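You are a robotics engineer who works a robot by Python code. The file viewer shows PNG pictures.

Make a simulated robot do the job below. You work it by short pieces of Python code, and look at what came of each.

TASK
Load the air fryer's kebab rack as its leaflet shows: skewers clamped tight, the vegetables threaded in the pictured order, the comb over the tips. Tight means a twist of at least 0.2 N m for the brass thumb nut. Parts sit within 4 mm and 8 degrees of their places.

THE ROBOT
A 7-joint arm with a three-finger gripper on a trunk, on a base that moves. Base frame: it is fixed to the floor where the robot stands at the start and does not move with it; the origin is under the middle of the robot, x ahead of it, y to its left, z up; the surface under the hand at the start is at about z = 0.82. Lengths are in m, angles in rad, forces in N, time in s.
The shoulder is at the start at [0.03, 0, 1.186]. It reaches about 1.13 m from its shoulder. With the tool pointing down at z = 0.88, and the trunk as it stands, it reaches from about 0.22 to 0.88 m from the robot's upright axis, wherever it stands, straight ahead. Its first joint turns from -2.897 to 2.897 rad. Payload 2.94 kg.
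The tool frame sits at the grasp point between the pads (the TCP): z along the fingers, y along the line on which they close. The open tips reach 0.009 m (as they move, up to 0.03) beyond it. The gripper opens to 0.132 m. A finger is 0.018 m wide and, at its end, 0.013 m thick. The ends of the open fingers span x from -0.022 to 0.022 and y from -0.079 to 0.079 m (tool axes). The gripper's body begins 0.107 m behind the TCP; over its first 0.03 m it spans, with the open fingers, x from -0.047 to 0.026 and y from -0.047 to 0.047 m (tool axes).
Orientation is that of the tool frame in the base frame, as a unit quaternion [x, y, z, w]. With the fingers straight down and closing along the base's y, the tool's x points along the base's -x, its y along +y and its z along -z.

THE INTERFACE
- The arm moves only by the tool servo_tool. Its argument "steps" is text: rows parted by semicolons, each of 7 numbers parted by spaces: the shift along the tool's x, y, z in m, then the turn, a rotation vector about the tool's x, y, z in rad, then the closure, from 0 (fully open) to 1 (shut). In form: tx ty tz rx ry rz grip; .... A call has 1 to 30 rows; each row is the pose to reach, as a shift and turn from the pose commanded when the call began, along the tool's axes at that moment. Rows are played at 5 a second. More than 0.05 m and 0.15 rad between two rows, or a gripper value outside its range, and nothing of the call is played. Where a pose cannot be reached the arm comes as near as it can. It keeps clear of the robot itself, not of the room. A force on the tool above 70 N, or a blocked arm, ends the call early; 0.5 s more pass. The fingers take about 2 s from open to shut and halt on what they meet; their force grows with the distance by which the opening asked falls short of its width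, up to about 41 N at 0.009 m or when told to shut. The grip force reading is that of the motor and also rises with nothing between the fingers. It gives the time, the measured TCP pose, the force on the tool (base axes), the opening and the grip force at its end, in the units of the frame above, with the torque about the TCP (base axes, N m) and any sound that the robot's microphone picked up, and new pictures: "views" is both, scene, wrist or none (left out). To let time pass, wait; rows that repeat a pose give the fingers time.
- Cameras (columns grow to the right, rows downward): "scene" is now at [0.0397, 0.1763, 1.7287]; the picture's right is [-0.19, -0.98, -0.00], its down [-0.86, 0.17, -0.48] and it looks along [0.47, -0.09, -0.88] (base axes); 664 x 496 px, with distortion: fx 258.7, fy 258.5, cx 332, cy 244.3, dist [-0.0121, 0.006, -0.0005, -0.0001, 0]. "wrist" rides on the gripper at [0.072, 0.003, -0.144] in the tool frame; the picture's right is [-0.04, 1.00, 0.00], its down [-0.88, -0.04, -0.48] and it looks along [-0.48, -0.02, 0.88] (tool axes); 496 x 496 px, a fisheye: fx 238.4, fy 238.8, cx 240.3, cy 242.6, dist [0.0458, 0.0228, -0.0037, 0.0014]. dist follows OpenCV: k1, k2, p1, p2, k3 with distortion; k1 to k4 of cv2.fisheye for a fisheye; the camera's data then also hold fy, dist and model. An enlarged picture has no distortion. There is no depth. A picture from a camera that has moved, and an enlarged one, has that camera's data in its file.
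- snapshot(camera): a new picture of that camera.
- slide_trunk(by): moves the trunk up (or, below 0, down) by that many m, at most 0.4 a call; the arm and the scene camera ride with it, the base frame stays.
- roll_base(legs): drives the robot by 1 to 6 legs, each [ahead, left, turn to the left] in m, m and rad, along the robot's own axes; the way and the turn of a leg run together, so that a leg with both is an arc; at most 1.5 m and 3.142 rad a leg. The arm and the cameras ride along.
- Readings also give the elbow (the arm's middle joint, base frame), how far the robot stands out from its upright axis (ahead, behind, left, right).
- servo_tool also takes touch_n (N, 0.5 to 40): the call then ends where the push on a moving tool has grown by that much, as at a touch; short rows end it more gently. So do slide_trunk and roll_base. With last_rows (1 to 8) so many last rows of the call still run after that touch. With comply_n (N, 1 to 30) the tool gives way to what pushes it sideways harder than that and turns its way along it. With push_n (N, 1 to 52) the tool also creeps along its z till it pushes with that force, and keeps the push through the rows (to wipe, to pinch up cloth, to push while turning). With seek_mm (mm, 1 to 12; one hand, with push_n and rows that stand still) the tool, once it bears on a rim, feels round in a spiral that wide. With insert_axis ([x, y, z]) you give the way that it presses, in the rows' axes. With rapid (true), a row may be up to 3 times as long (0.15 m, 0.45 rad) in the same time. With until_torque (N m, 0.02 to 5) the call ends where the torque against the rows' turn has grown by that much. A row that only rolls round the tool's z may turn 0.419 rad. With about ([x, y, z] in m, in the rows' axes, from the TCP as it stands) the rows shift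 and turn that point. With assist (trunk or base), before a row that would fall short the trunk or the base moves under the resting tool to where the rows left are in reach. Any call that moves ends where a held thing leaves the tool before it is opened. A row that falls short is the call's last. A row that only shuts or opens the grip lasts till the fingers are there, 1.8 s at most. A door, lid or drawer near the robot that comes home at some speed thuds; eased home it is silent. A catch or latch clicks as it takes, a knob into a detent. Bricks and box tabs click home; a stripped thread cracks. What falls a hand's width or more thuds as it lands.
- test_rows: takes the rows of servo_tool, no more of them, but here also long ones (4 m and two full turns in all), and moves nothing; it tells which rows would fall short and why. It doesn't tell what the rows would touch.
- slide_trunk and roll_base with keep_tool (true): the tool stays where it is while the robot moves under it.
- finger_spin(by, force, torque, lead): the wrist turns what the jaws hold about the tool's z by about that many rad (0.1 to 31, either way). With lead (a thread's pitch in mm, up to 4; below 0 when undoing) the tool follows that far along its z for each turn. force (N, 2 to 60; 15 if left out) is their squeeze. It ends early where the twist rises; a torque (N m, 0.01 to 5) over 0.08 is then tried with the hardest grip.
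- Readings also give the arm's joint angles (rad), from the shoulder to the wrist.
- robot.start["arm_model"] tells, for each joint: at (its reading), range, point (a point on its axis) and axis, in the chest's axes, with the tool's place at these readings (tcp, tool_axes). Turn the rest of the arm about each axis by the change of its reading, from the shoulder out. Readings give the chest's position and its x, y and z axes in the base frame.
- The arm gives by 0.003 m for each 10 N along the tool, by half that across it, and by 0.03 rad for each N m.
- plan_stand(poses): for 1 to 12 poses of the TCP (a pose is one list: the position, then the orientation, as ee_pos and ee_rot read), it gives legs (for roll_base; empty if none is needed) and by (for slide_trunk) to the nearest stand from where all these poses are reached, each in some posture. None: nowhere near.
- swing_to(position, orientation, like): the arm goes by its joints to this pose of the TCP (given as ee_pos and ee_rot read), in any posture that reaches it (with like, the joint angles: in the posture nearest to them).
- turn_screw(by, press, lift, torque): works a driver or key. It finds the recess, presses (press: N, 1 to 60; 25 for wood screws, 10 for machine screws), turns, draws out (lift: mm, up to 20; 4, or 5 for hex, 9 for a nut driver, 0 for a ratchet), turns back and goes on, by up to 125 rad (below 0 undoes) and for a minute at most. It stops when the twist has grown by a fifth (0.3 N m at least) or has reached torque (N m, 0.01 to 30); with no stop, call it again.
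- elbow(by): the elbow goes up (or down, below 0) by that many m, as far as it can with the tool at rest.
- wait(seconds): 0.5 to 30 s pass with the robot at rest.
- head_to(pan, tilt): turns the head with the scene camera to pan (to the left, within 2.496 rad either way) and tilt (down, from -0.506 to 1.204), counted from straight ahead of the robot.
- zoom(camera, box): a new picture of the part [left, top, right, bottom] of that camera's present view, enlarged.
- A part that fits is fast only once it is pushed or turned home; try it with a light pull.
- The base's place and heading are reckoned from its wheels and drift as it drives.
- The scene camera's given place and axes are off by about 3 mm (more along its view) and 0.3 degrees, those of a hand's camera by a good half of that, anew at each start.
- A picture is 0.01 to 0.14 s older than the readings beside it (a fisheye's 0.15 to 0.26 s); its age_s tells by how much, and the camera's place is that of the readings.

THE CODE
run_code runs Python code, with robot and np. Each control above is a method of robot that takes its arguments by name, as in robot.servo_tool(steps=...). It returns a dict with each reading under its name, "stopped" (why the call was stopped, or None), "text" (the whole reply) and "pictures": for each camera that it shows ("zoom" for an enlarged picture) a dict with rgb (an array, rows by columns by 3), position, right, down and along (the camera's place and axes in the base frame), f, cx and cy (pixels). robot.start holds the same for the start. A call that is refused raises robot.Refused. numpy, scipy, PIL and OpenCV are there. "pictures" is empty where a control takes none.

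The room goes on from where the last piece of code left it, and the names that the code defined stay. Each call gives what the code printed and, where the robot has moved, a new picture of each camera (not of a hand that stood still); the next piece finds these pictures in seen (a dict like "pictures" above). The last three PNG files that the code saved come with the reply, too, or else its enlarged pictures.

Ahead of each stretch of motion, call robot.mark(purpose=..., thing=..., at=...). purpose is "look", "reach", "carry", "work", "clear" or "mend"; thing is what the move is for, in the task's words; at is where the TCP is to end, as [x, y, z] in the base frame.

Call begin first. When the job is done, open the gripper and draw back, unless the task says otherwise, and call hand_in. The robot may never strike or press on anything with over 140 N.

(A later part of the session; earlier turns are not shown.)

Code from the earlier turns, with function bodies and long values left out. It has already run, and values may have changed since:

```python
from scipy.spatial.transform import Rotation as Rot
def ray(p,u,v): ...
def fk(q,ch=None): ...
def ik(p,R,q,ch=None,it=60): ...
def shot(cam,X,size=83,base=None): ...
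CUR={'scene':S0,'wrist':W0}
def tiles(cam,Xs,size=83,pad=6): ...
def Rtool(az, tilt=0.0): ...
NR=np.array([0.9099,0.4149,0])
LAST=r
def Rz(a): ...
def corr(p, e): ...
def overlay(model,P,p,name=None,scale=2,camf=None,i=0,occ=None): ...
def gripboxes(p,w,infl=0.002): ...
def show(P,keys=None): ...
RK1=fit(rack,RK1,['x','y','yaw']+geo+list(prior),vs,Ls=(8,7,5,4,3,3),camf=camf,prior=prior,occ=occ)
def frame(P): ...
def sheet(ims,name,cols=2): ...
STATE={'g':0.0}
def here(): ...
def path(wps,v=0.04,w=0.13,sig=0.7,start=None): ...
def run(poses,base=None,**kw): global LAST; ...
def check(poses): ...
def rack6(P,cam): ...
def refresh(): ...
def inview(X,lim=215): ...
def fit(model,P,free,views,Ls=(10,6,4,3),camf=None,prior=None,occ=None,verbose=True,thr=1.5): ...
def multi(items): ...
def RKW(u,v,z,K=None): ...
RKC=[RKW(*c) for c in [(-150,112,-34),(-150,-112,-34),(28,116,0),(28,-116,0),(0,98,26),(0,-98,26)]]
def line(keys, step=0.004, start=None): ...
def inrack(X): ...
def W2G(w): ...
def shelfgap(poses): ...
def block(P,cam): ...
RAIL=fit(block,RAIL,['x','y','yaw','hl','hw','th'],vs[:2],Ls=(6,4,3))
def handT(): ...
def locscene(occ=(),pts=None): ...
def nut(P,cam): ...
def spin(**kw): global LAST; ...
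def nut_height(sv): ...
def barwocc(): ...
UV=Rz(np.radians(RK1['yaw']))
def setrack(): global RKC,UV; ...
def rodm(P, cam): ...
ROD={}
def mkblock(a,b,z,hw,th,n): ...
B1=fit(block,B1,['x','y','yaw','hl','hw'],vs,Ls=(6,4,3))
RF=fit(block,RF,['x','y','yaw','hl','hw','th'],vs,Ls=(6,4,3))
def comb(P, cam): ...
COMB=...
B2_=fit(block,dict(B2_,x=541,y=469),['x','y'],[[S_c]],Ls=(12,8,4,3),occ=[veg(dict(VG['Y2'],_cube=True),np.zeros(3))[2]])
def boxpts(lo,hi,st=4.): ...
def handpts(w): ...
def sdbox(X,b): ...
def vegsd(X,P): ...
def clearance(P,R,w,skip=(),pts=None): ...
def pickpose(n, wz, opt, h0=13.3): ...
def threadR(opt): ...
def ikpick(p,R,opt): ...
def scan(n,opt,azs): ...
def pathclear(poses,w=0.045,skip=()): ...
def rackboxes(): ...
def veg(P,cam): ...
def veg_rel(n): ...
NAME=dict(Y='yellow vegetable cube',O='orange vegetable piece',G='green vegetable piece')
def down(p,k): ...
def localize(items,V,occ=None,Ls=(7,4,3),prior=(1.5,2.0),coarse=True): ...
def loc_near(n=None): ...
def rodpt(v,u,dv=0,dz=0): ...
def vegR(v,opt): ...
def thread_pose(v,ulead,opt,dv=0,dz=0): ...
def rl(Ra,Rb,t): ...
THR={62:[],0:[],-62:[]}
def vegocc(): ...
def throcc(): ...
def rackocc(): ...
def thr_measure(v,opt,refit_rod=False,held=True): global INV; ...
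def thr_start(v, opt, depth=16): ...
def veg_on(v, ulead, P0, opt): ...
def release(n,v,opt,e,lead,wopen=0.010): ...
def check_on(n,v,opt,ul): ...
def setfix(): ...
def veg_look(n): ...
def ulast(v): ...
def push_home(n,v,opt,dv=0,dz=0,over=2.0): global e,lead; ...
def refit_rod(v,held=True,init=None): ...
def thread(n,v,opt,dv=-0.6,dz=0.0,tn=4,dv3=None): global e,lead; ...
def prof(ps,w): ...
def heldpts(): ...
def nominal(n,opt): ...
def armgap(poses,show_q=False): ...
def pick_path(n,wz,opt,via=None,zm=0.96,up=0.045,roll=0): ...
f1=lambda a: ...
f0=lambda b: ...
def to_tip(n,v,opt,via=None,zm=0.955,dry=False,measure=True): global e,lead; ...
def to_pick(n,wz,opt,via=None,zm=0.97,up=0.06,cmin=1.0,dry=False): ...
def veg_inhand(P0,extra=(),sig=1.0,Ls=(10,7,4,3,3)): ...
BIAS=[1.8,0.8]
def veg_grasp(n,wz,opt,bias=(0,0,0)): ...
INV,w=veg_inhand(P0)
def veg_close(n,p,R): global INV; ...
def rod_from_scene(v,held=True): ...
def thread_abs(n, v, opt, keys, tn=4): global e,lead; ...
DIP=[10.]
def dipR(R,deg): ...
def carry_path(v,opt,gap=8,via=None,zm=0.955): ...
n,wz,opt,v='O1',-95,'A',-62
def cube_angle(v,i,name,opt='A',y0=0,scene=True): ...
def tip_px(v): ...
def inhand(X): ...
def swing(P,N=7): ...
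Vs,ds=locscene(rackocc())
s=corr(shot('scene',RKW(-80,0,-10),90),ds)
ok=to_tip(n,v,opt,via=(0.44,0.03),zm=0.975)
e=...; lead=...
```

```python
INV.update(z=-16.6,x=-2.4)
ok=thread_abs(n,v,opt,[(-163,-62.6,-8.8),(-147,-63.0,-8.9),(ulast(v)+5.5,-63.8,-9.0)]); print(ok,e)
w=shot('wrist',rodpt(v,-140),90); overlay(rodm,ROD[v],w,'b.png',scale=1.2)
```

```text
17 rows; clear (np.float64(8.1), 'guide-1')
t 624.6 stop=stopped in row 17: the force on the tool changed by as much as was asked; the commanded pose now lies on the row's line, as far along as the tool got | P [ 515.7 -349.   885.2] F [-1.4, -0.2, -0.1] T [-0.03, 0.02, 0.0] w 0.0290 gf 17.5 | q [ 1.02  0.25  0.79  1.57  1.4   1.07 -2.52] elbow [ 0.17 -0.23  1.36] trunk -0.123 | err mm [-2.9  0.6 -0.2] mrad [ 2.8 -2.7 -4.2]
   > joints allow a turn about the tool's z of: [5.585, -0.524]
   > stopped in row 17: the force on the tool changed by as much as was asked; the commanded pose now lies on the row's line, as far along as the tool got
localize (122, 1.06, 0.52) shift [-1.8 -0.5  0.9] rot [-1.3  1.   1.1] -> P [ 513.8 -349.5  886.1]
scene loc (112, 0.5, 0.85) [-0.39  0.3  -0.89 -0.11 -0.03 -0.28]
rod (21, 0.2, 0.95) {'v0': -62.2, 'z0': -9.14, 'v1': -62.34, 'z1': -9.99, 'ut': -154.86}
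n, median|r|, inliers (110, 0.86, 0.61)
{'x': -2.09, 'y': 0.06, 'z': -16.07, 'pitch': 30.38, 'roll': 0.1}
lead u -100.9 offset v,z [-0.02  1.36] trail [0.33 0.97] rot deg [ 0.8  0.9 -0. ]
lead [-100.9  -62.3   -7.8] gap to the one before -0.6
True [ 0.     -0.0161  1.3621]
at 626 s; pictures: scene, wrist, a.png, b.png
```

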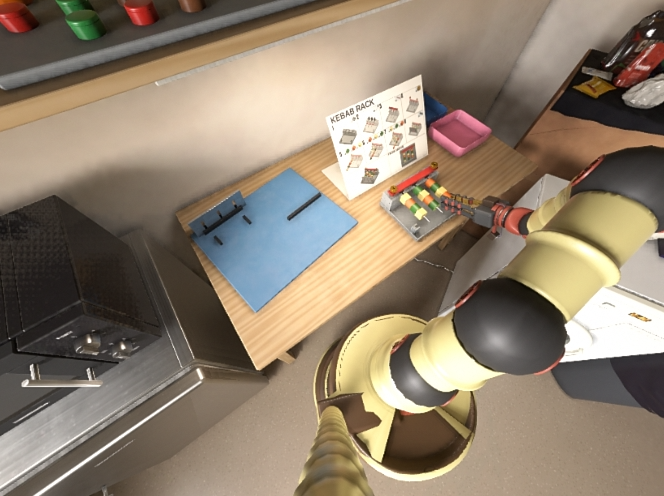

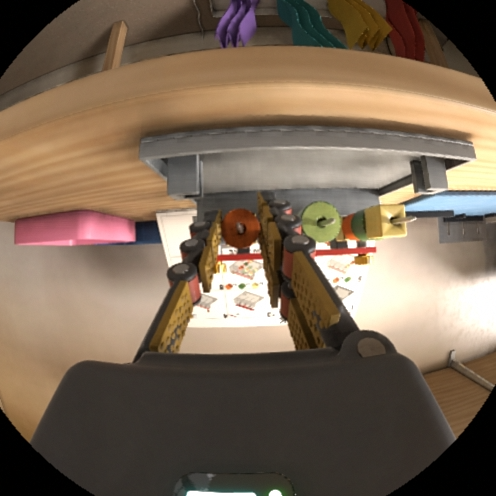

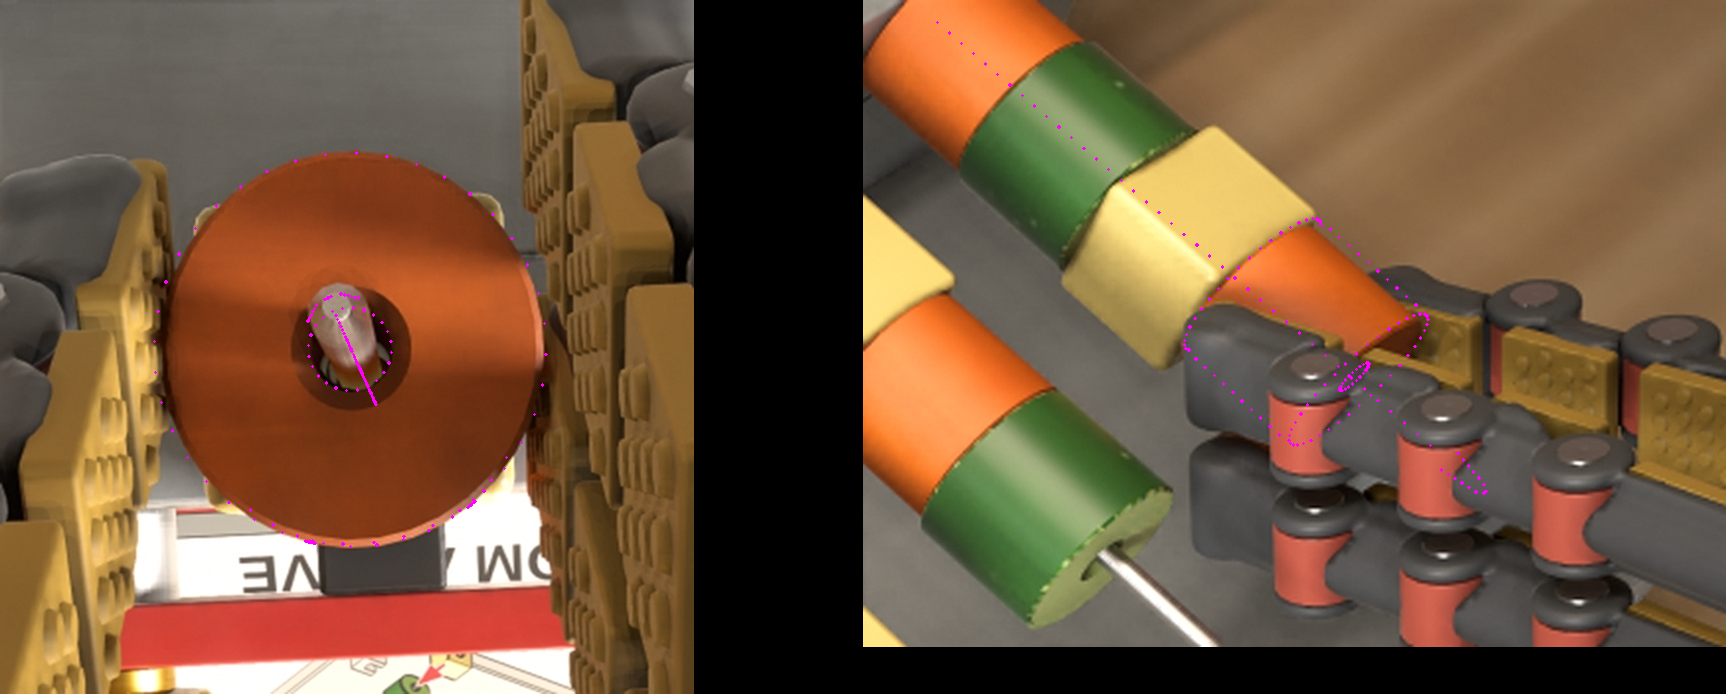

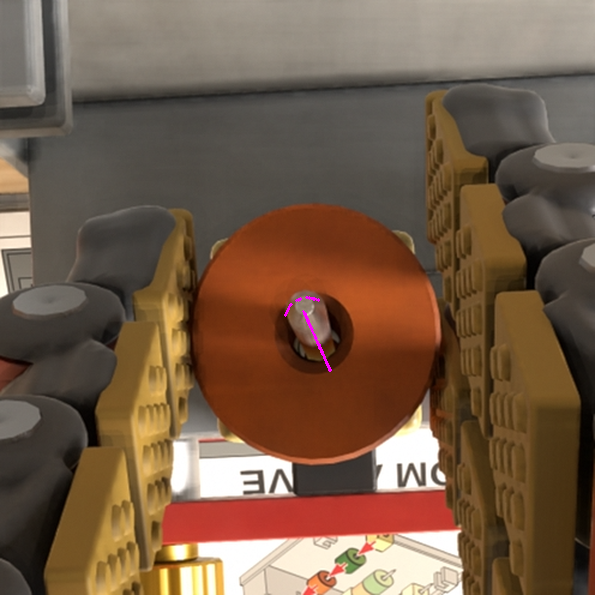

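```python
release(n,v,opt,np.array([0,0.0,0.6]),lead,wopen=0.010); print(THR[-62]); setfix()
def comb_pick(depth=10.5,tilt=0):
    o,R=frame(COMB); Rt=Rtool(COMB['yaw']-180,tilt); return o-[0,0,depth*1e-3]-Rt[:,2]*0.0302,Rt
pc,Rc=comb_pick(); print(pc,Rc.round(2))
def comb_path(via=(0.52,0.08),zm=0.995):
    Ph,Rh=here(); U=UV[:,0]; a=Ph-U*0.012+[0,0,0.07]; hov=pc+[0,0,0.022]; c=hov+[-0.012,-0.02,0.012]; m=np.array([via[0],via[1],zm])
    return path([(a,Rh,None,0.025),(m,rl(Rh,Rc,0.55),W2G(0.024)),(c,Rc),(hov,Rc,None,0.015)],sig=0.55,w=0.135)
ps=comb_path(); print(len(ps),[(float(a),b) for a,b in prof(ps,0.039)],shelfgap(ps),armgap(ps,True)); check(ps)
for dz in(0,0.02,0.04,0.06): print(dz,shelfgap(ps[-1:]*3+[(pc+[0,0,dz],Rc,0)]*2))
```

```text
t 627.1 stop=None | P [ 515.4 -348.4  881.8] F [0.5, -0.6, 0.0] T [0.0, 0.02, 0.01] w 0.0401 gf 0.1 | q [ 1.02  0.25  0.79  1.57  1.4   1.07 -2.52] elbow [ 0.17 -0.23  1.36] trunk -0.123 | err mm [ 1.6  1.  -3.1] mrad [ 3.1  1.7 -1. ]
   > joints allow a turn about the tool's z of: [5.585, -0.524]
localize (139, 0.82, 0.63) shift [-1.2 -0.1  0.7] rot [-0.2  0.5  0.5] -> P [ 514.2 -348.6  882.6]
scene loc (112, 0.5, 0.83) [-0.4   0.28 -0.86 -0.11 -0.05 -0.28]
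n, median|r|, inliers (117, 1.09, 0.56)
O1 on skewer -62 lead u -100.9 {'x': 1.35, 'y': -0.91, 'z': 0.09}
[('O2', np.float64(-22.958985564645324), np.float64(25.06148679231527)), ('G2', np.float64(-48.94138195147044), 25.5), ('Y1', -75.3, 26.2), ('O1', np.float64(-100.94560392974783), np.float64(25.06148679231527))]
[0.6283 0.4577 0.9315] [[ 0.56 -0.83  0.  ]
 [-0.83 -0.56  0.  ]
 [ 0.    0.   -1.  ]]
[[ 1.02  0.25  0.78  1.57  1.4   1.07 -2.51]
 [ 1.03  0.21  0.76  1.59  1.37  1.08 -2.47]
 [ 1.03  0.18  0.74  1.61  1.35  1.09 -2.43]
 [ 1.02  0.13  0.73  1.64  1.32  1.09 -2.42]
 [ 0.98  0.08  0.73  1.68  1.29  1.06 -2.44]
 [ 0.92  0.02  0.74  1.73  1.26  1.03 -2.46]
 [ 0.85 -0.04  0.74  1.78  1.23  0.99 -2.48]
 [ 0.77 -0.09  0.73  1.82  1.19  0.95 -2.48]
 [ 0.69 -0.14  0.72  1.86  1.16  0.91 -2.47]
 [ 0.6  -0.18  0.71  1.89  1.11  0.86 -2.44]
 [ 0.49 -0.21  0.69  1.92  1.06  0.81 -2.39]
 [ 0.39 -0.22  0.66  1.94  1.    0.77 -2.33]
 [ 0.28 -0.22  0.63  1.95  0.92  0.73 -2.25]
 [ 0.16 -0.21  0.59  1.95  0.83  0.69 -2.15]
 [ 0.05 -0.18  0.55  1.93  0.73  0.67 -2.04]
 [-0.06 -0.13  0.52  1.89  0.62  0.66 -1.93]
 [-0.15 -0.06  0.49  1.84  0.51  0.66 -1.82]
 [-0.24  0.01  0.46  1.77  0.41  0.69 -1.73]
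 [-0.32  0.09  0.43  1.7   0.31  0.73 -1.65]
 [-0.4   0.18  0.4   1.61  0.23  0.79 -1.59]
 [-0.46  0.27  0.36  1.51  0.16  0.86 -1.54]
 [-0.52  0.37  0.33  1.4   0.1   0.94 -1.52]
 [-0.58  0.48  0.29  1.28  0.06  1.04 -1.51]
 [-0.62  0.6   0.24  1.15  0.02  1.14 -1.51]
 [-0.65  0.68  0.21  1.06  0.    1.2  -1.51]
 [-0.65  0.72  0.19  1.02 -0.    1.21 -1.51]
 [-0.65  0.73  0.19  1.   -0.    1.22 -1.51]]
27 [(2.6, 'thr-62'), (2.6, 'thr-62'), (11.1, 'thr-62'), (23.1, 'thr0'), (26.9, 'thr0'), (29.0, 'thr62'), (31.6, 'thr62'), (44.1, 'thr62'), (32.9, 'nut1'), (37.5, 'nut1'), (67.4, 'nut1'), (100.2, 'nut1'), (131.2, 'leaf'), (134.7, 'leaf'), (146.3, 'leaf'), (139.1, 'rail'), (124.6, 'rail'), (114.4, 'rail'), (103.3, 'rail'), (102.9, 'rail'), (86.8, 'comb'), (60.1, 'comb'), (36.3, 'comb'), (23.8, 'comb'), (18.2, 'comb'), (16.6, 'comb'), (17.9, 'comb')] (0.008, array([-0.65,  0.73,  0.19,  1.  , -0.  ,  1.22, -1.51])) (0.179, 'comb', 2)
27 rows: every row is in reach
0 (0.039, array([-0.65,  0.82,  0.04,  1.13, -0.  ,  1.16, -1.51]))
0.02 (0.039, array([-0.65,  0.81,  0.02,  1.11, -0.  ,  1.2 , -1.51]))
0.04 (0.031, array([-0.65,  0.8 ,  0.01,  1.1 , -0.  ,  1.23, -1.51]))
0.06 (0.022, array([-0.65,  0.8 , -0.01,  1.08, -0.  ,  1.27, -1.51]))
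at 628 s; pictures: scene, wrist, a.png
```

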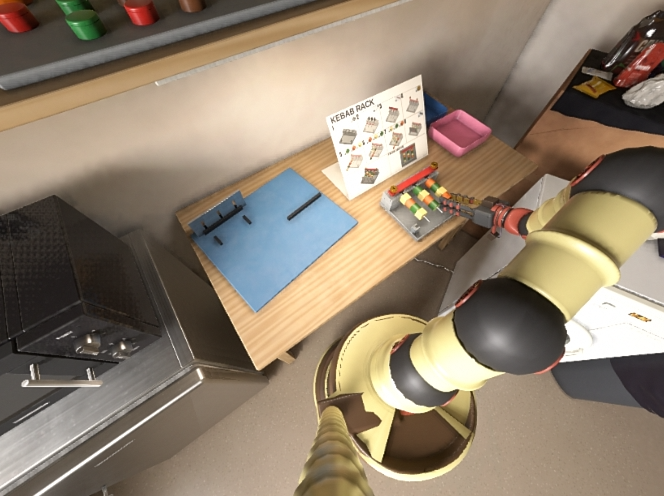

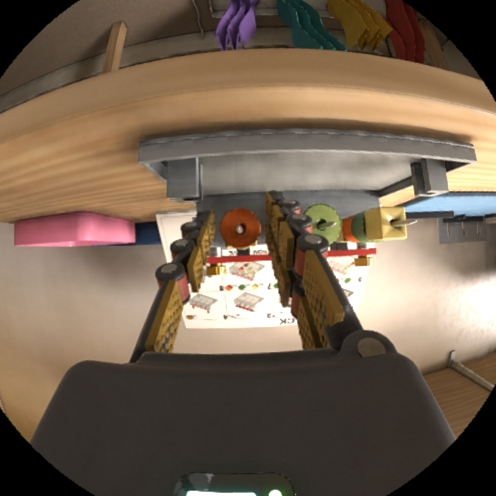

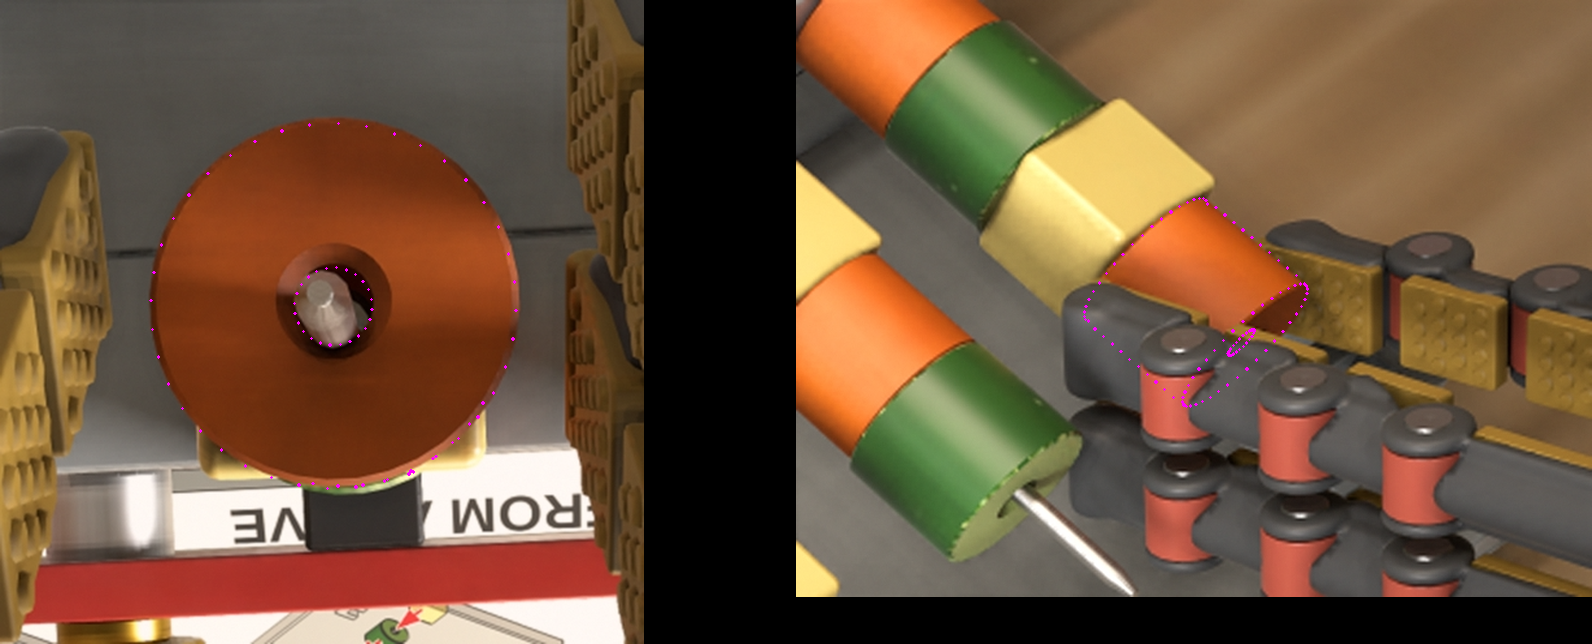

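```python
def shelfprof(poses,dz=0,q=None):
    q=np.array(LAST['joint angles']) if q is None else q; ch=np.array(LAST['chest position'])+[0,0,dz]; out=[]
    for p,R,g in poses:
        q,e_=ik(p,R,q,ch,15); J=fk(q,ch)[2]; best=(9,)
        for i,(a,b,rad) in enumerate(((J[2],J[3],.058),(J[3],J[4],.056),(J[4],J[5],.05),(J[5],J[6],.05))):
            for t in np.linspace(0,1,9):
                X=a+t*(b-a); d=np.hypot(max(0,0.48-X@NR),max(0,1.42-X[2],X[2]-1.47))-rad
                if d<best[0]: best=(round(float(d),3),i,float(t),round(float(X@NR),3),round(float(X[2]),3))
        out.append((round(float(p[2]),3),)+best)
    return out
for l in shelfprof(ps)[12:]: print(l)
print(); 
for dz in(-0.05,-0.1): print(dz,min(shelfprof(ps,dz),key=lambda l:l[1]))
print({k:LAST[k] for k in LAST if 'trunk' in k or 'chest' in k})
```

```text
(0.988, 0.201, 2, 0.75, 0.292, 1.254)
(0.992, 0.174, 2, 0.75, 0.319, 1.265)
(0.993, 0.147, 2, 0.75, 0.348, 1.273)
(0.991, 0.121, 2, 0.625, 0.358, 1.3)
(0.988, 0.097, 2, 0.625, 0.392, 1.302)
(0.985, 0.075, 2, 0.5, 0.4, 1.324)
(0.982, 0.056, 2, 0.375, 0.407, 1.344)
(0.979, 0.039, 2, 0.375, 0.44, 1.34)
(0.976, 0.026, 2, 0.25, 0.444, 1.354)
(0.973, 0.017, 2, 0.125, 0.446, 1.362)
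(0.97, 0.008, 1, 1.0, 0.447, 1.365)
(0.966, 0.017, 1, 1.0, 0.475, 1.347)
(0.961, 0.031, 1, 0.875, 0.476, 1.333)
(0.956, 0.041, 1, 0.875, 0.485, 1.323)
(0.953, 0.044, 1, 0.75, 0.471, 1.321)

-0.05 (0.97, 0.036, 1, 1.0, 0.435, 1.34)
-0.1 (0.97, 0.064, 1, 1.0, 0.426, 1.313)
{'trunk travel left (down, up)': [-0.123, 0.417], 'chest position': [0.0031, -0.0023, 1.0566], 'chest axes': [[1.0, 0.0, -0.003], [0.0, 1.0, 0.0024], [0.003, -0.0024, 1.0]]}
at 628 s; pictures: none, as the robot has not moved
```

```python
Ph,Rh=here(); U=UV[:,0]; a=Ph-U*0.014+[0,0,0.075]
robot.mark(purpose='clear',thing=NAME['O'],at=list(a))
ps=path([(a,Rh,None,0.025)],sig=0.5); print(prof(ps,0.04)); r=run(ps)
robot.mark(purpose='reach',thing='comb',at=list(pc))
r=robot.slide_trunk(by=-0.06,keep_tool=True); LAST=r; print(r['text'][:400]); refresh()
def comb_path(via=(0.52,0.08),zm=0.985):
    Ph,Rh=here(); hov=pc+[0,0,0.022]; c=hov+[-0.012,-0.02,0.012]; m=np.array([via[0],via[1],zm])
    return path([(m,rl(Rh,Rc,0.55),W2G(0.024)),(c,Rc),(hov,Rc,None,0.015)],sig=0.55,w=0.135)
ps=comb_path(); print(len(ps),[(float(a),b) for a,b in prof(ps,0.039)],shelfgap(ps),armgap(ps)); check(ps)
```

```text
[(np.float64(3.1), 'thr-62'), (np.float64(3.1), 'thr-62'), (np.float64(9.6), 'thr-62'), (np.float64(25.3), 'thr-62'), (np.float64(32.4), 'thr-62')]
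t 629.0 stop=None | P [ 504.3 -352.7  957.1] F [-0.9, -0.4, 0.3] T [-0.02, -0.01, 0.02] w 0.0398 gf 0.1 | q [ 1.05  0.14  0.73  1.62  1.32  1.1  -2.39] elbow [ 0.14 -0.19  1.39] trunk -0.123 | err mm [ 2.9  1.6 -0.5] mrad [-1.  -1.3 -2.1]
   > joints allow a turn about the tool's z of: [5.411, -0.698]
time_s: 630.6
ee_pos: [0.5039, -0.3527, 0.9595]
ee_rot: [-0.172, 0.847, 0.104, 0.493]
force: [-0.5, -0.2, 0.5]
ft_torque: [0.0, 0.0, 0.0]
width: 0.0398
grasp_force: 0.0
joint angles: [1.047, 0.054, 0.7, 1.616, 1.267, 1.136, -2.265]
elbow: [0.127, -0.1659, 1.3604]
trunk travel left (down, up): [-0.063, 0.477]
robot x, y, heading: [0.0011, -0.0004, 0.006]
stands out: [0.544, 0.27, 0.27, 0.511]
chest
24 [(30.0, 'thr0'), (30.1, 'thr0'), (30.8, 'thr62'), (31.7, 'thr62'), (42.1, 'thr62'), (31.4, 'nut1'), (33.4, 'nut1'), (63.3, 'nut1'), (95.3, 'nut1'), (127.5, 'leaf'), (130.6, 'leaf'), (142.7, 'leaf'), (131.9, 'rail'), (117.5, 'rail'), (108.0, 'rail'), (98.0, 'rail'), (98.5, 'rail'), (85.3, 'comb'), (58.7, 'comb'), (35.2, 'comb'), (23.4, 'comb'), (18.3, 'comb'), (16.6, 'comb'), (17.9, 'comb')] (0.04, array([-0.65,  0.69,  0.2 ,  0.92, -0.  ,  1.33, -1.51])) (0.179, 'comb', 2)
24 rows: every row is in reach
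at 631 s; pictures: scene, wrist
```

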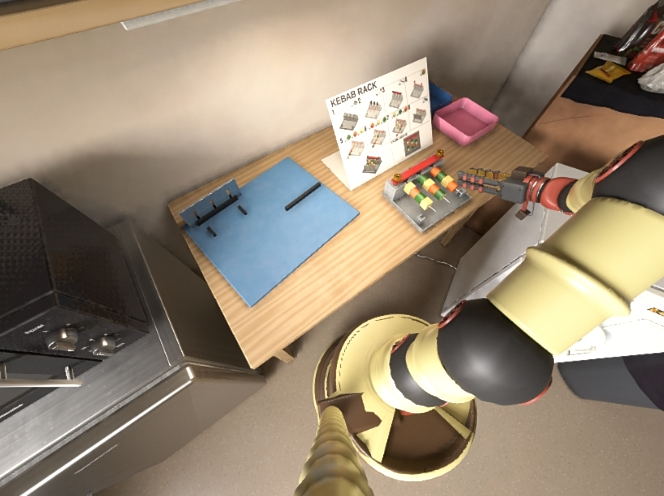

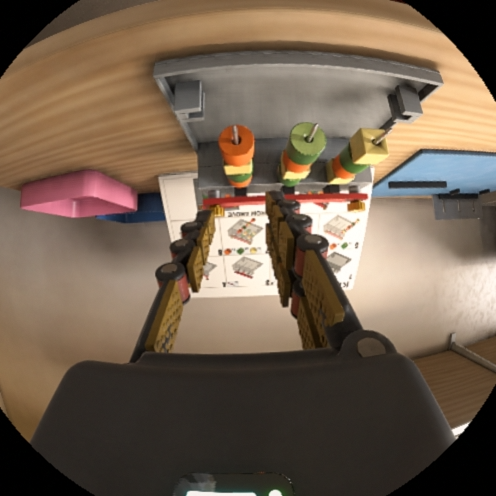

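```python
print({k:round(float(x),2) for k,x in RK1.items() if not k.startswith('_')})
oc=rackocc(); Vw=localize([(rack6,RK1)],tiles('wrist',RKC,90),occ=oc); Vs,ds=locscene(oc); g=gripboxes(CUR['wrist'],LAST['width'])
ims=[]
for k in (62,0,-62):
    X=rodpt(k,-142); w=shot('wrist',X,60); s=corr(shot('scene',X,24),ds)
    P=fit(rodm,ROD[k],['v1','z1','ut'],[[w],[s]],Ls=(10,7,5,4,3),occ=[oc+g,oc+g],prior=dict(v1=2,z1=2,ut=1)); show(P); print(P['_sd']); ROD[k]=P; ims+=[overlay(rodm,P,w,scale=.8),overlay(rodm,P,s,scale=.8)]
sheet(ims,'a.png')
G=[overlay(rack6,RK1,shot('wrist',RKW(-136,s_*97,-42),60),scale=1.2) for s_ in(1,-1)]+[overlay(rack6,RK1,corr(shot('scene',RKW(-136,s_*97,-42),28),ds),scale=1.2) for s_ in(1,-1)]; sheet(G,'b.png')
```

```text
{'x': 617.41, 'y': -235.7, 'yaw': 24.04, 'zt': 888.27, 'uf': -21.91, 'ub': 27.41, 'hw': 115.51, 'pl': 13.53, 'pw': 8.47, 'pit': 61.86, 'sw': 2.86, 'zs': 860.5, 'sv': 97.65, 'cr': 8.9, 'zc': 900.74, 'sr': 2.8, 'zst': 914.38, 'gu': -136.32, 'gg': 4.8, 'gt': 5.46, 'gvi': 88.07, 'gvo': 109.57, 'gve': 100.59, 'gz': 854.46, 'tu': -173.0, 'tw': 119.0, 'tz': 832.0, 'w0': -0.13, 's0': -1.3, 'w1': -0.02, 's1': 0.21, 'w2': -0.05, 's2': 0.27, 'w3': -1.62, 's3': -1.07, 'w4': 4.01, 's4': 1.57, 'w5': 1.57, 's5': -0.03, 'rx': 0.0, 'ry': 0.0, 'dz': 0.0}
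localize (113, 0.58, 0.8) shift [-2.  -0.7  0.3] rot [ 1.9 -0.1  1.2] -> P [ 502.8 -353.6  957.9]
scene loc (144, 0.49, 0.88) [-0.3   0.28 -0.74 -0.14  0.06 -0.59]
n, median|r|, inliers (42, 0.85, 0.57)
{'v0': 62.13, 'z0': -9.21, 'v1': 62.45, 'z1': -10.47, 'ut': -154.18}
{'v1': 0.09, 'z1': 0.08, 'ut': 0.13}
n, median|r|, inliers (42, 0.64, 0.74)
{'v0': 0.0, 'z0': -9.2, 'v1': -0.94, 'z1': -9.6, 'ut': -154.13}
{'v1': 0.06, 'z1': 0.08, 'ut': 0.14}
n, median|r|, inliers (40, 1.15, 0.55)
{'v0': -62.2, 'z0': -9.2, 'v1': -61.55, 'z1': -9.57, 'ut': -154.27}
{'v1': 0.07, 'z1': 0.11, 'ut': 0.16}
at 631 s; pictures: a.png, b.png
```

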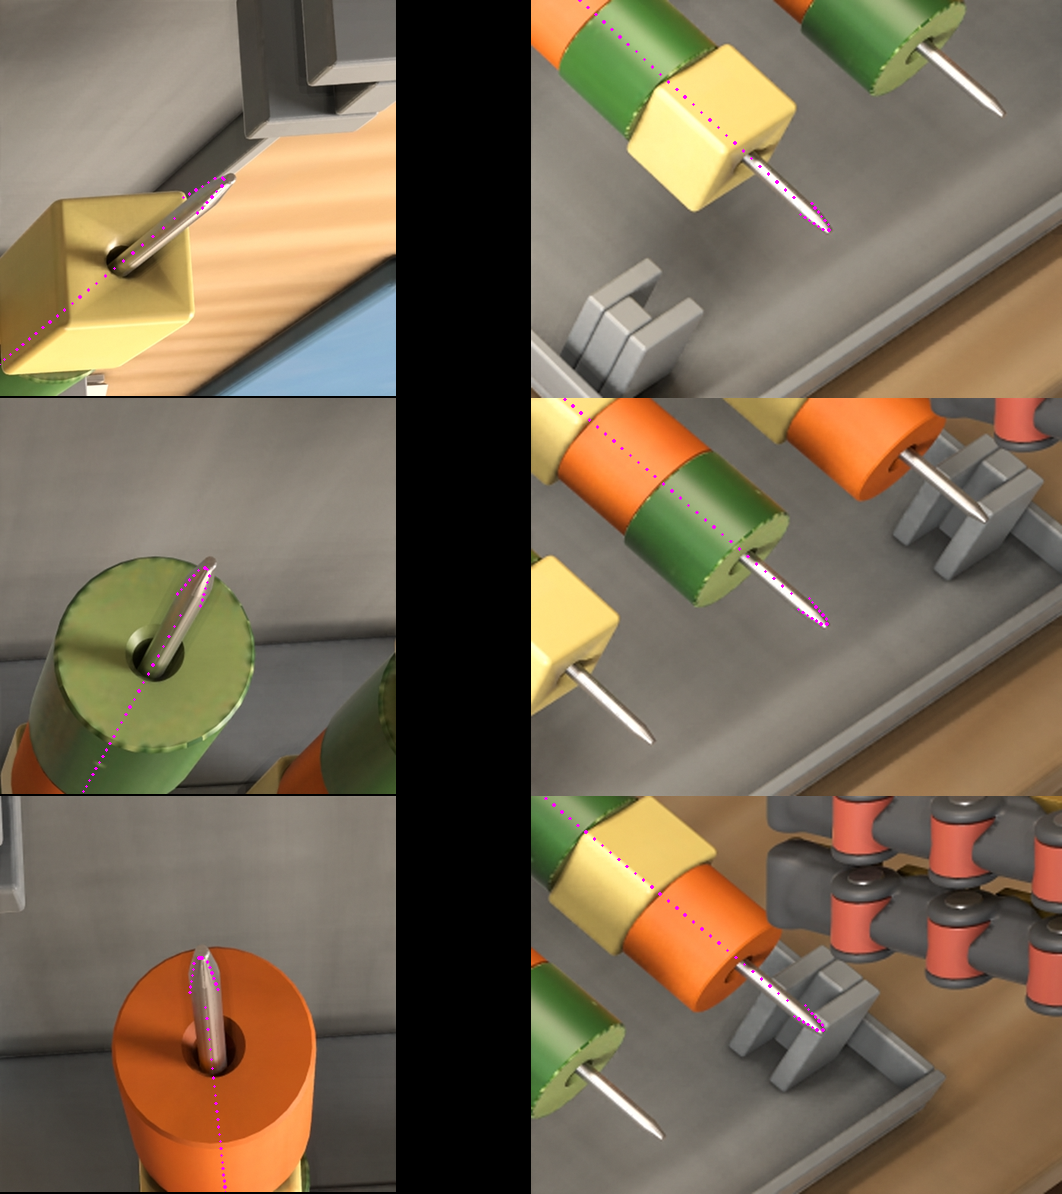

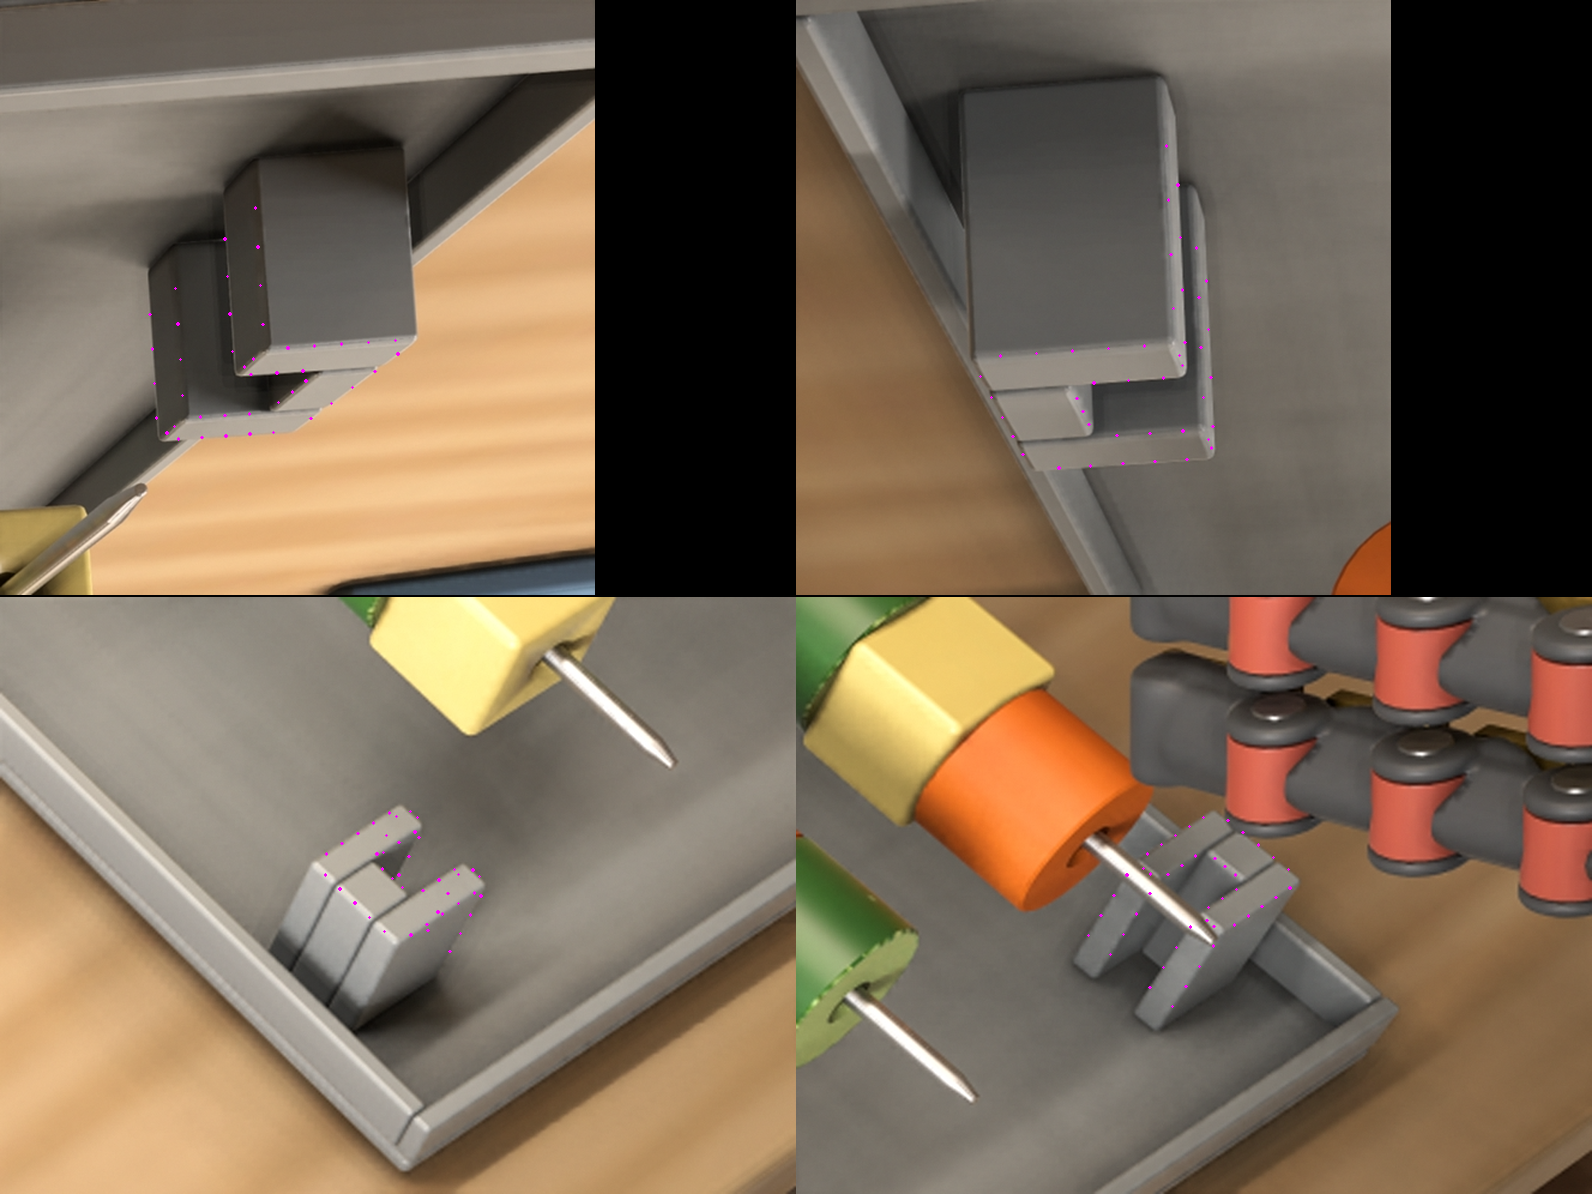

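```python
w=shot('wrist',RKW(-136,-97,-42),60); o,d=ray(w,(1060-796)/1.2,82/1.2); X0=RKW(-146.6,0,0); t=((X0-o)@UV[:,0])/(d@UV[:,0]); print('floor',inrack(o+t*d)); ZF=inrack(o+t*d)[2]
ps=comb_path(); robot.mark(purpose='reach',thing='comb',at=list(pc)); r=run(ps)
def comb_pts(P):
    o,R=frame(P); return [o+R@np.array(c)*1e-3 for c in [(-100,0,0),(100,0,0),(-100,0,-81),(100,0,-81)]]
items=[(comb,COMB)]+[(block,B) for B in (RAIL,B1,B2_,RF) if inview(frame(B)[0])]; print(len(items))
o,R=frame(COMB); V=[shot('wrist',o+R[:,0]*x*1e-3,83) for x in(-95,-60,-25,30,65,95) if inview(o+R[:,0]*x*1e-3)]+[shot('wrist',frame(B)[0],110) for m,B in items[1:]]
V=localize(items,V); sheet([overlay(multi(items),{},p,scale=0.8) for p in V],'a.png')
```

```text
floor [-146.6     -99.0469  -61.685 ]
t 636.4 stop=None | P [629.7 458.9 952.3] F [0.1, 0.2, 0.9] T [0.01, 0.02, 0.0] w 0.0242 gf 0.0 | q [-0.65  0.65  0.24  0.93  0.    1.32 -1.51] elbow [0.29 0.2  1.29] trunk -0.063 | err mm [ 1.4  1.2 -1.2] mrad [ 0.2 -0.1  0.9]
   > joints allow a turn about the tool's z of: [4.363, -1.396]
4
localize (336, 0.79, 0.7) shift [-1.  -0.1  1. ] rot [ 6.7 -9.1 -2.4] -> P [628.7 458.8 953.3]
at 636 s; pictures: scene, wrist, a.png
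```

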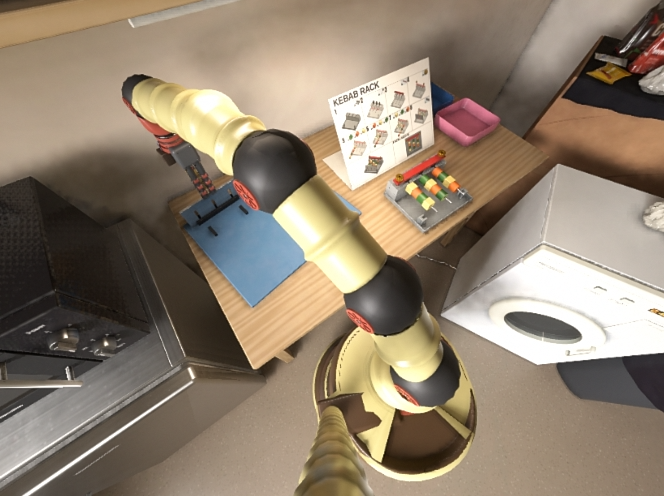

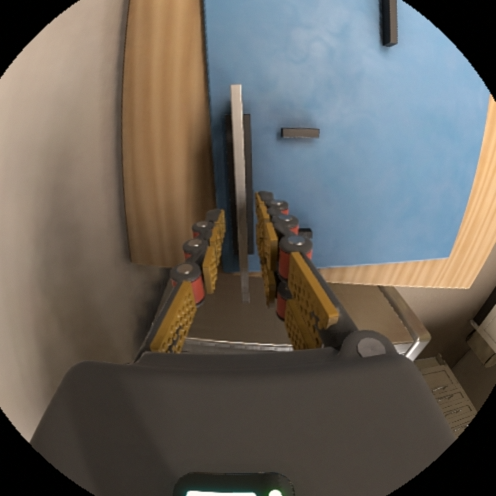

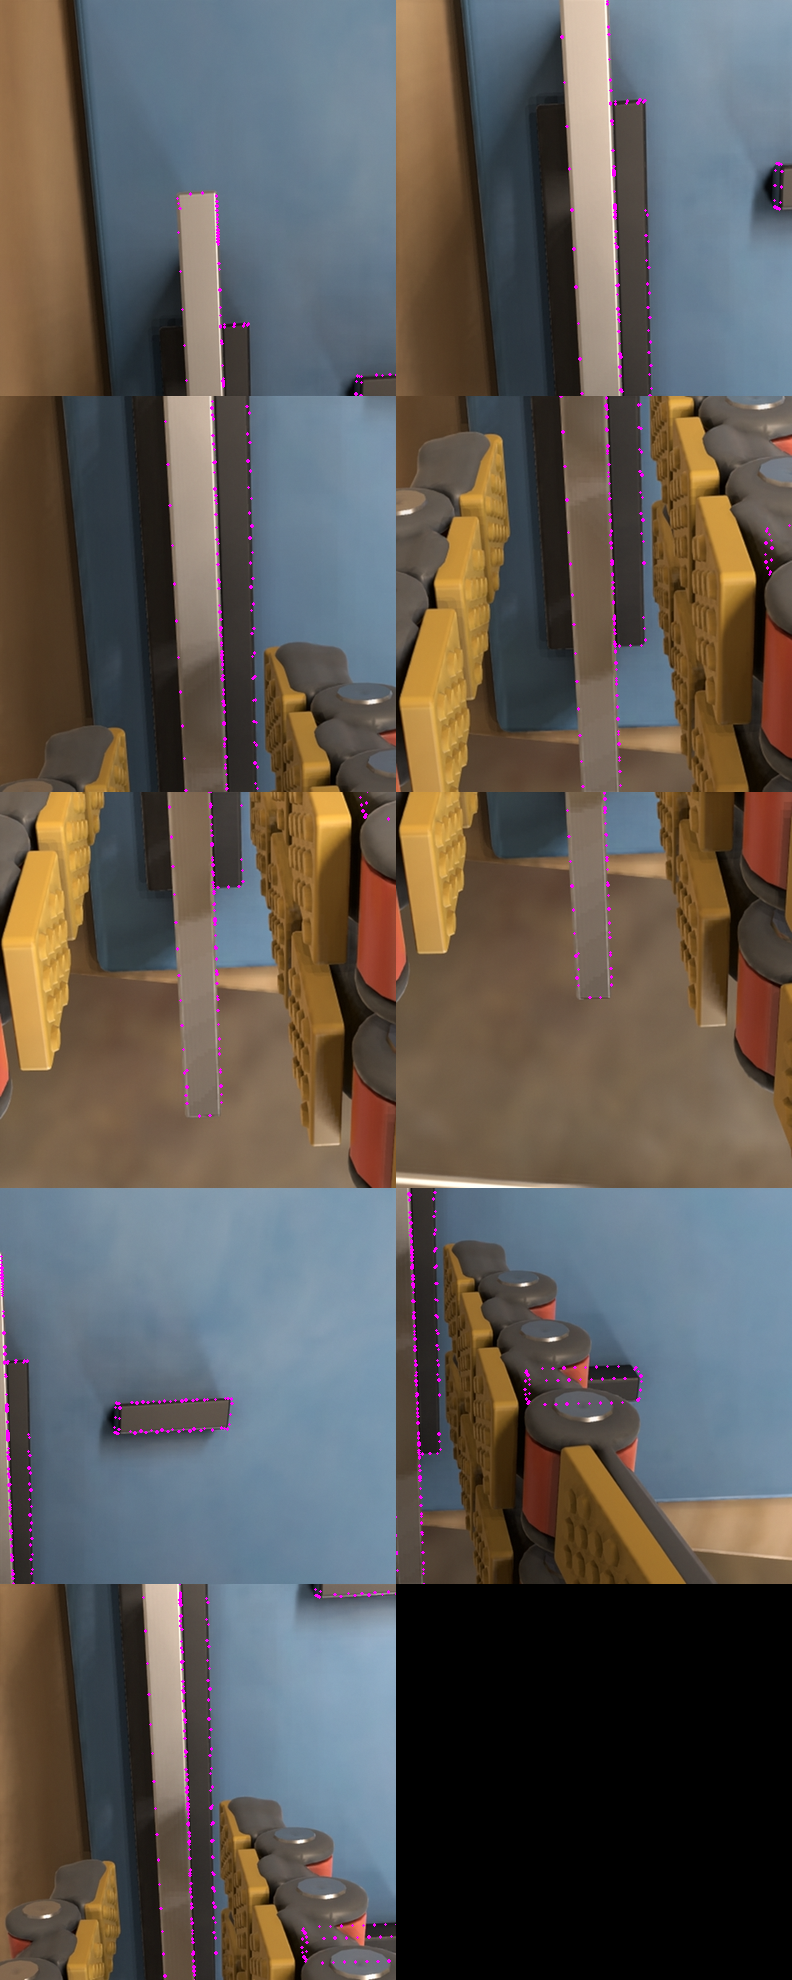

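```python
def loc_comb(prior=(1.5,0.8)):
    o,R=frame(COMB); V=[shot('wrist',o+R[:,0]*x*1e-3,83) for x in(-95,-60,-25,30,65,95) if inview(o+R[:,0]*x*1e-3)]
    return localize([(comb,COMB)],V,prior=prior)
refresh(); V=loc_comb(); g0=STATE['g']
r=run(line([(pc+[0,0,0.0005],Rc,g0)],0.0055),touch_n=4)
V=loc_comb(); Ph,Rh=here(); print('left to go (tool axes)',Rc.T@(pc-Ph)*1e3,'rot',Rot.from_matrix(Rh.T@Rc).as_rotvec()*1e3)
s=shot('scene',frame(COMB)[0]-[0,0,.02],70); overlay(comb,COMB,s,'a.png',scale=1.8)
```

```text
localize (174, 1.21, 0.49) shift [-2.   2.1 -1.4] rot [ 0.9 -1.  -0.7] -> P [627.7 461.  950.9]
t 637.7 stop=None | P [629.9 454.8 934.5] F [-0.1, -0.5, -0.4] T [-0.01, -0.01, 0.01] w 0.0242 gf 0.0 | q [-0.65  0.64  0.26  0.95  0.    1.28 -1.52] elbow [0.3  0.21 1.29] trunk -0.063 | err mm [ 1.5 -2.9  2.5] mrad [-0.5  0.2  0.5]
   > joints allow a turn about the tool's z of: [4.538, -1.396]
localize (172, 0.68, 0.69) shift [-0.1 -0.5 -1.2] rot [ 0.8 -1.2 -0.9] -> P [629.8 454.4 933.3]
left to go (tool axes) [-3.5741 -0.6767  1.7699] rot [-0.9725 -0.252  -0.3925]
at 638 s; pictures: scene, wrist, a.png
```

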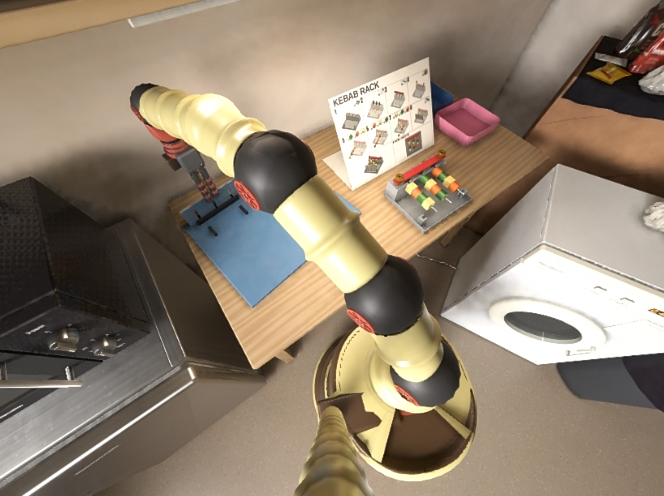

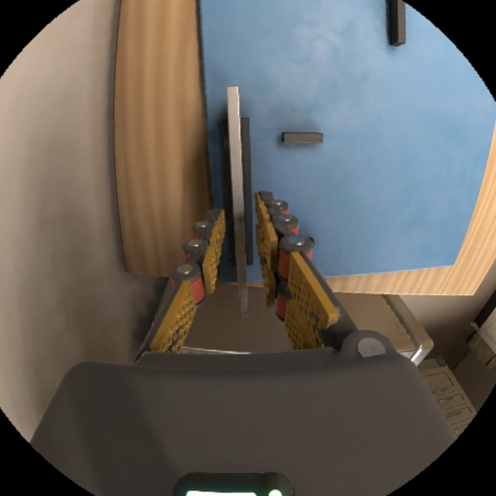

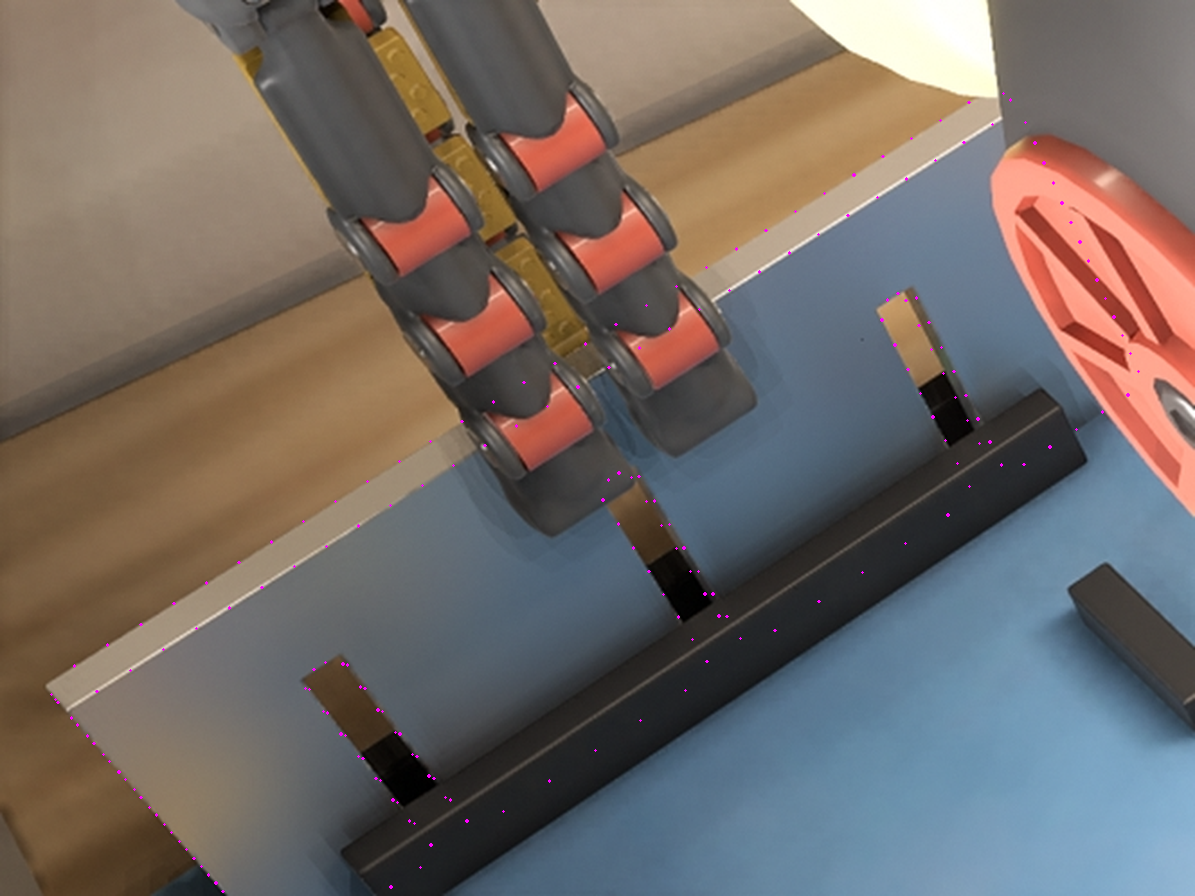

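```python
Ph,Rh=here(); p=Ph+Rc@np.array([-2.0,-0.7,1.5])*1e-3
r=run([(p,Rh,W2G(0.018)),(p,Rh,1.0)])
def comb_rel():
    o,R=frame(COMB); T=handT(); oo=T[1].T@(o-T[0])*1e3; Rr=T[1].T@R
    if Rr[0,0]<0: Rr=Rr@Rz(np.pi)
    e_=Rot.from_matrix(Rr).as_euler('ZYX',degrees=True); return dict(COMB,x=oo[0],y=oo[1],z=oo[2],yaw=e_[0],pitch=e_[1],roll=e_[2])
CF=['x','y','z','yaw','pitch','roll']
def comb_inhand(P0,extra=(),prior=None,Ls=(8,5,4,3,3),img='a.png'):
    P=dict(P0); P['_T']=handT(); o,R=frame(P); V=[shot('wrist',o+R[:,0]*x*1e-3,83) for x in(-95,-60,-25,30,65,95) if inview(o+R[:,0]*x*1e-3)]
    g=gripboxes(CUR['wrist'],LAST['width'],0.0005)
    P=fit(comb,P,CF,[V]+list(extra),Ls=Ls,occ=[g]*(1+len(extra)),prior=prior or dict(x=2,y=.7,z=2,yaw=.5,pitch=.5,roll=.5)); show(P,CF); print(P['_sd']); return P,V
V=loc_comb(); P0=comb_rel(); show(P0,CF); CH_,V=comb_inhand(P0); sheet([overlay(comb,CH_,p,scale=0.8) for p in V],'a.png')
```

```text
t 638.8 stop=None | P [627.2 457.  932.6] F [1.1, 0.2, 0.1] T [0.05, -0.05, -0.04] w 0.0079 gf 34.2 | q [-0.65  0.64  0.26  0.95  0.    1.28 -1.51] elbow [0.3  0.2  1.29] trunk -0.063 | err mm [-2.   0.6  0.9] mrad [-1.4  3.5 -0.4]
   > joints allow a turn about the tool's z of: [4.363, -1.396]
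localize (166, 0.99, 0.56) shift [ 2.  -0.4  1.7] rot [ 1.  -1.4 -0.3] -> P [629.2 456.6 934.3]
{'x': -1.35, 'y': -0.08, 'z': -22.52, 'yaw': 0.06, 'pitch': -0.04, 'roll': 0.06}
n, median|r|, inliers (172, 0.75, 0.7)
{'x': -1.25, 'y': 0.07, 'z': -22.83, 'yaw': 0.15, 'pitch': 0.11, 'roll': -0.34}
{'x': 0.21, 'y': 0.03, 'z': 0.54, 'yaw': 0.02, 'pitch': 0.39, 'roll': 0.05}
at 639 s; pictures: scene, wrist, a.png
```

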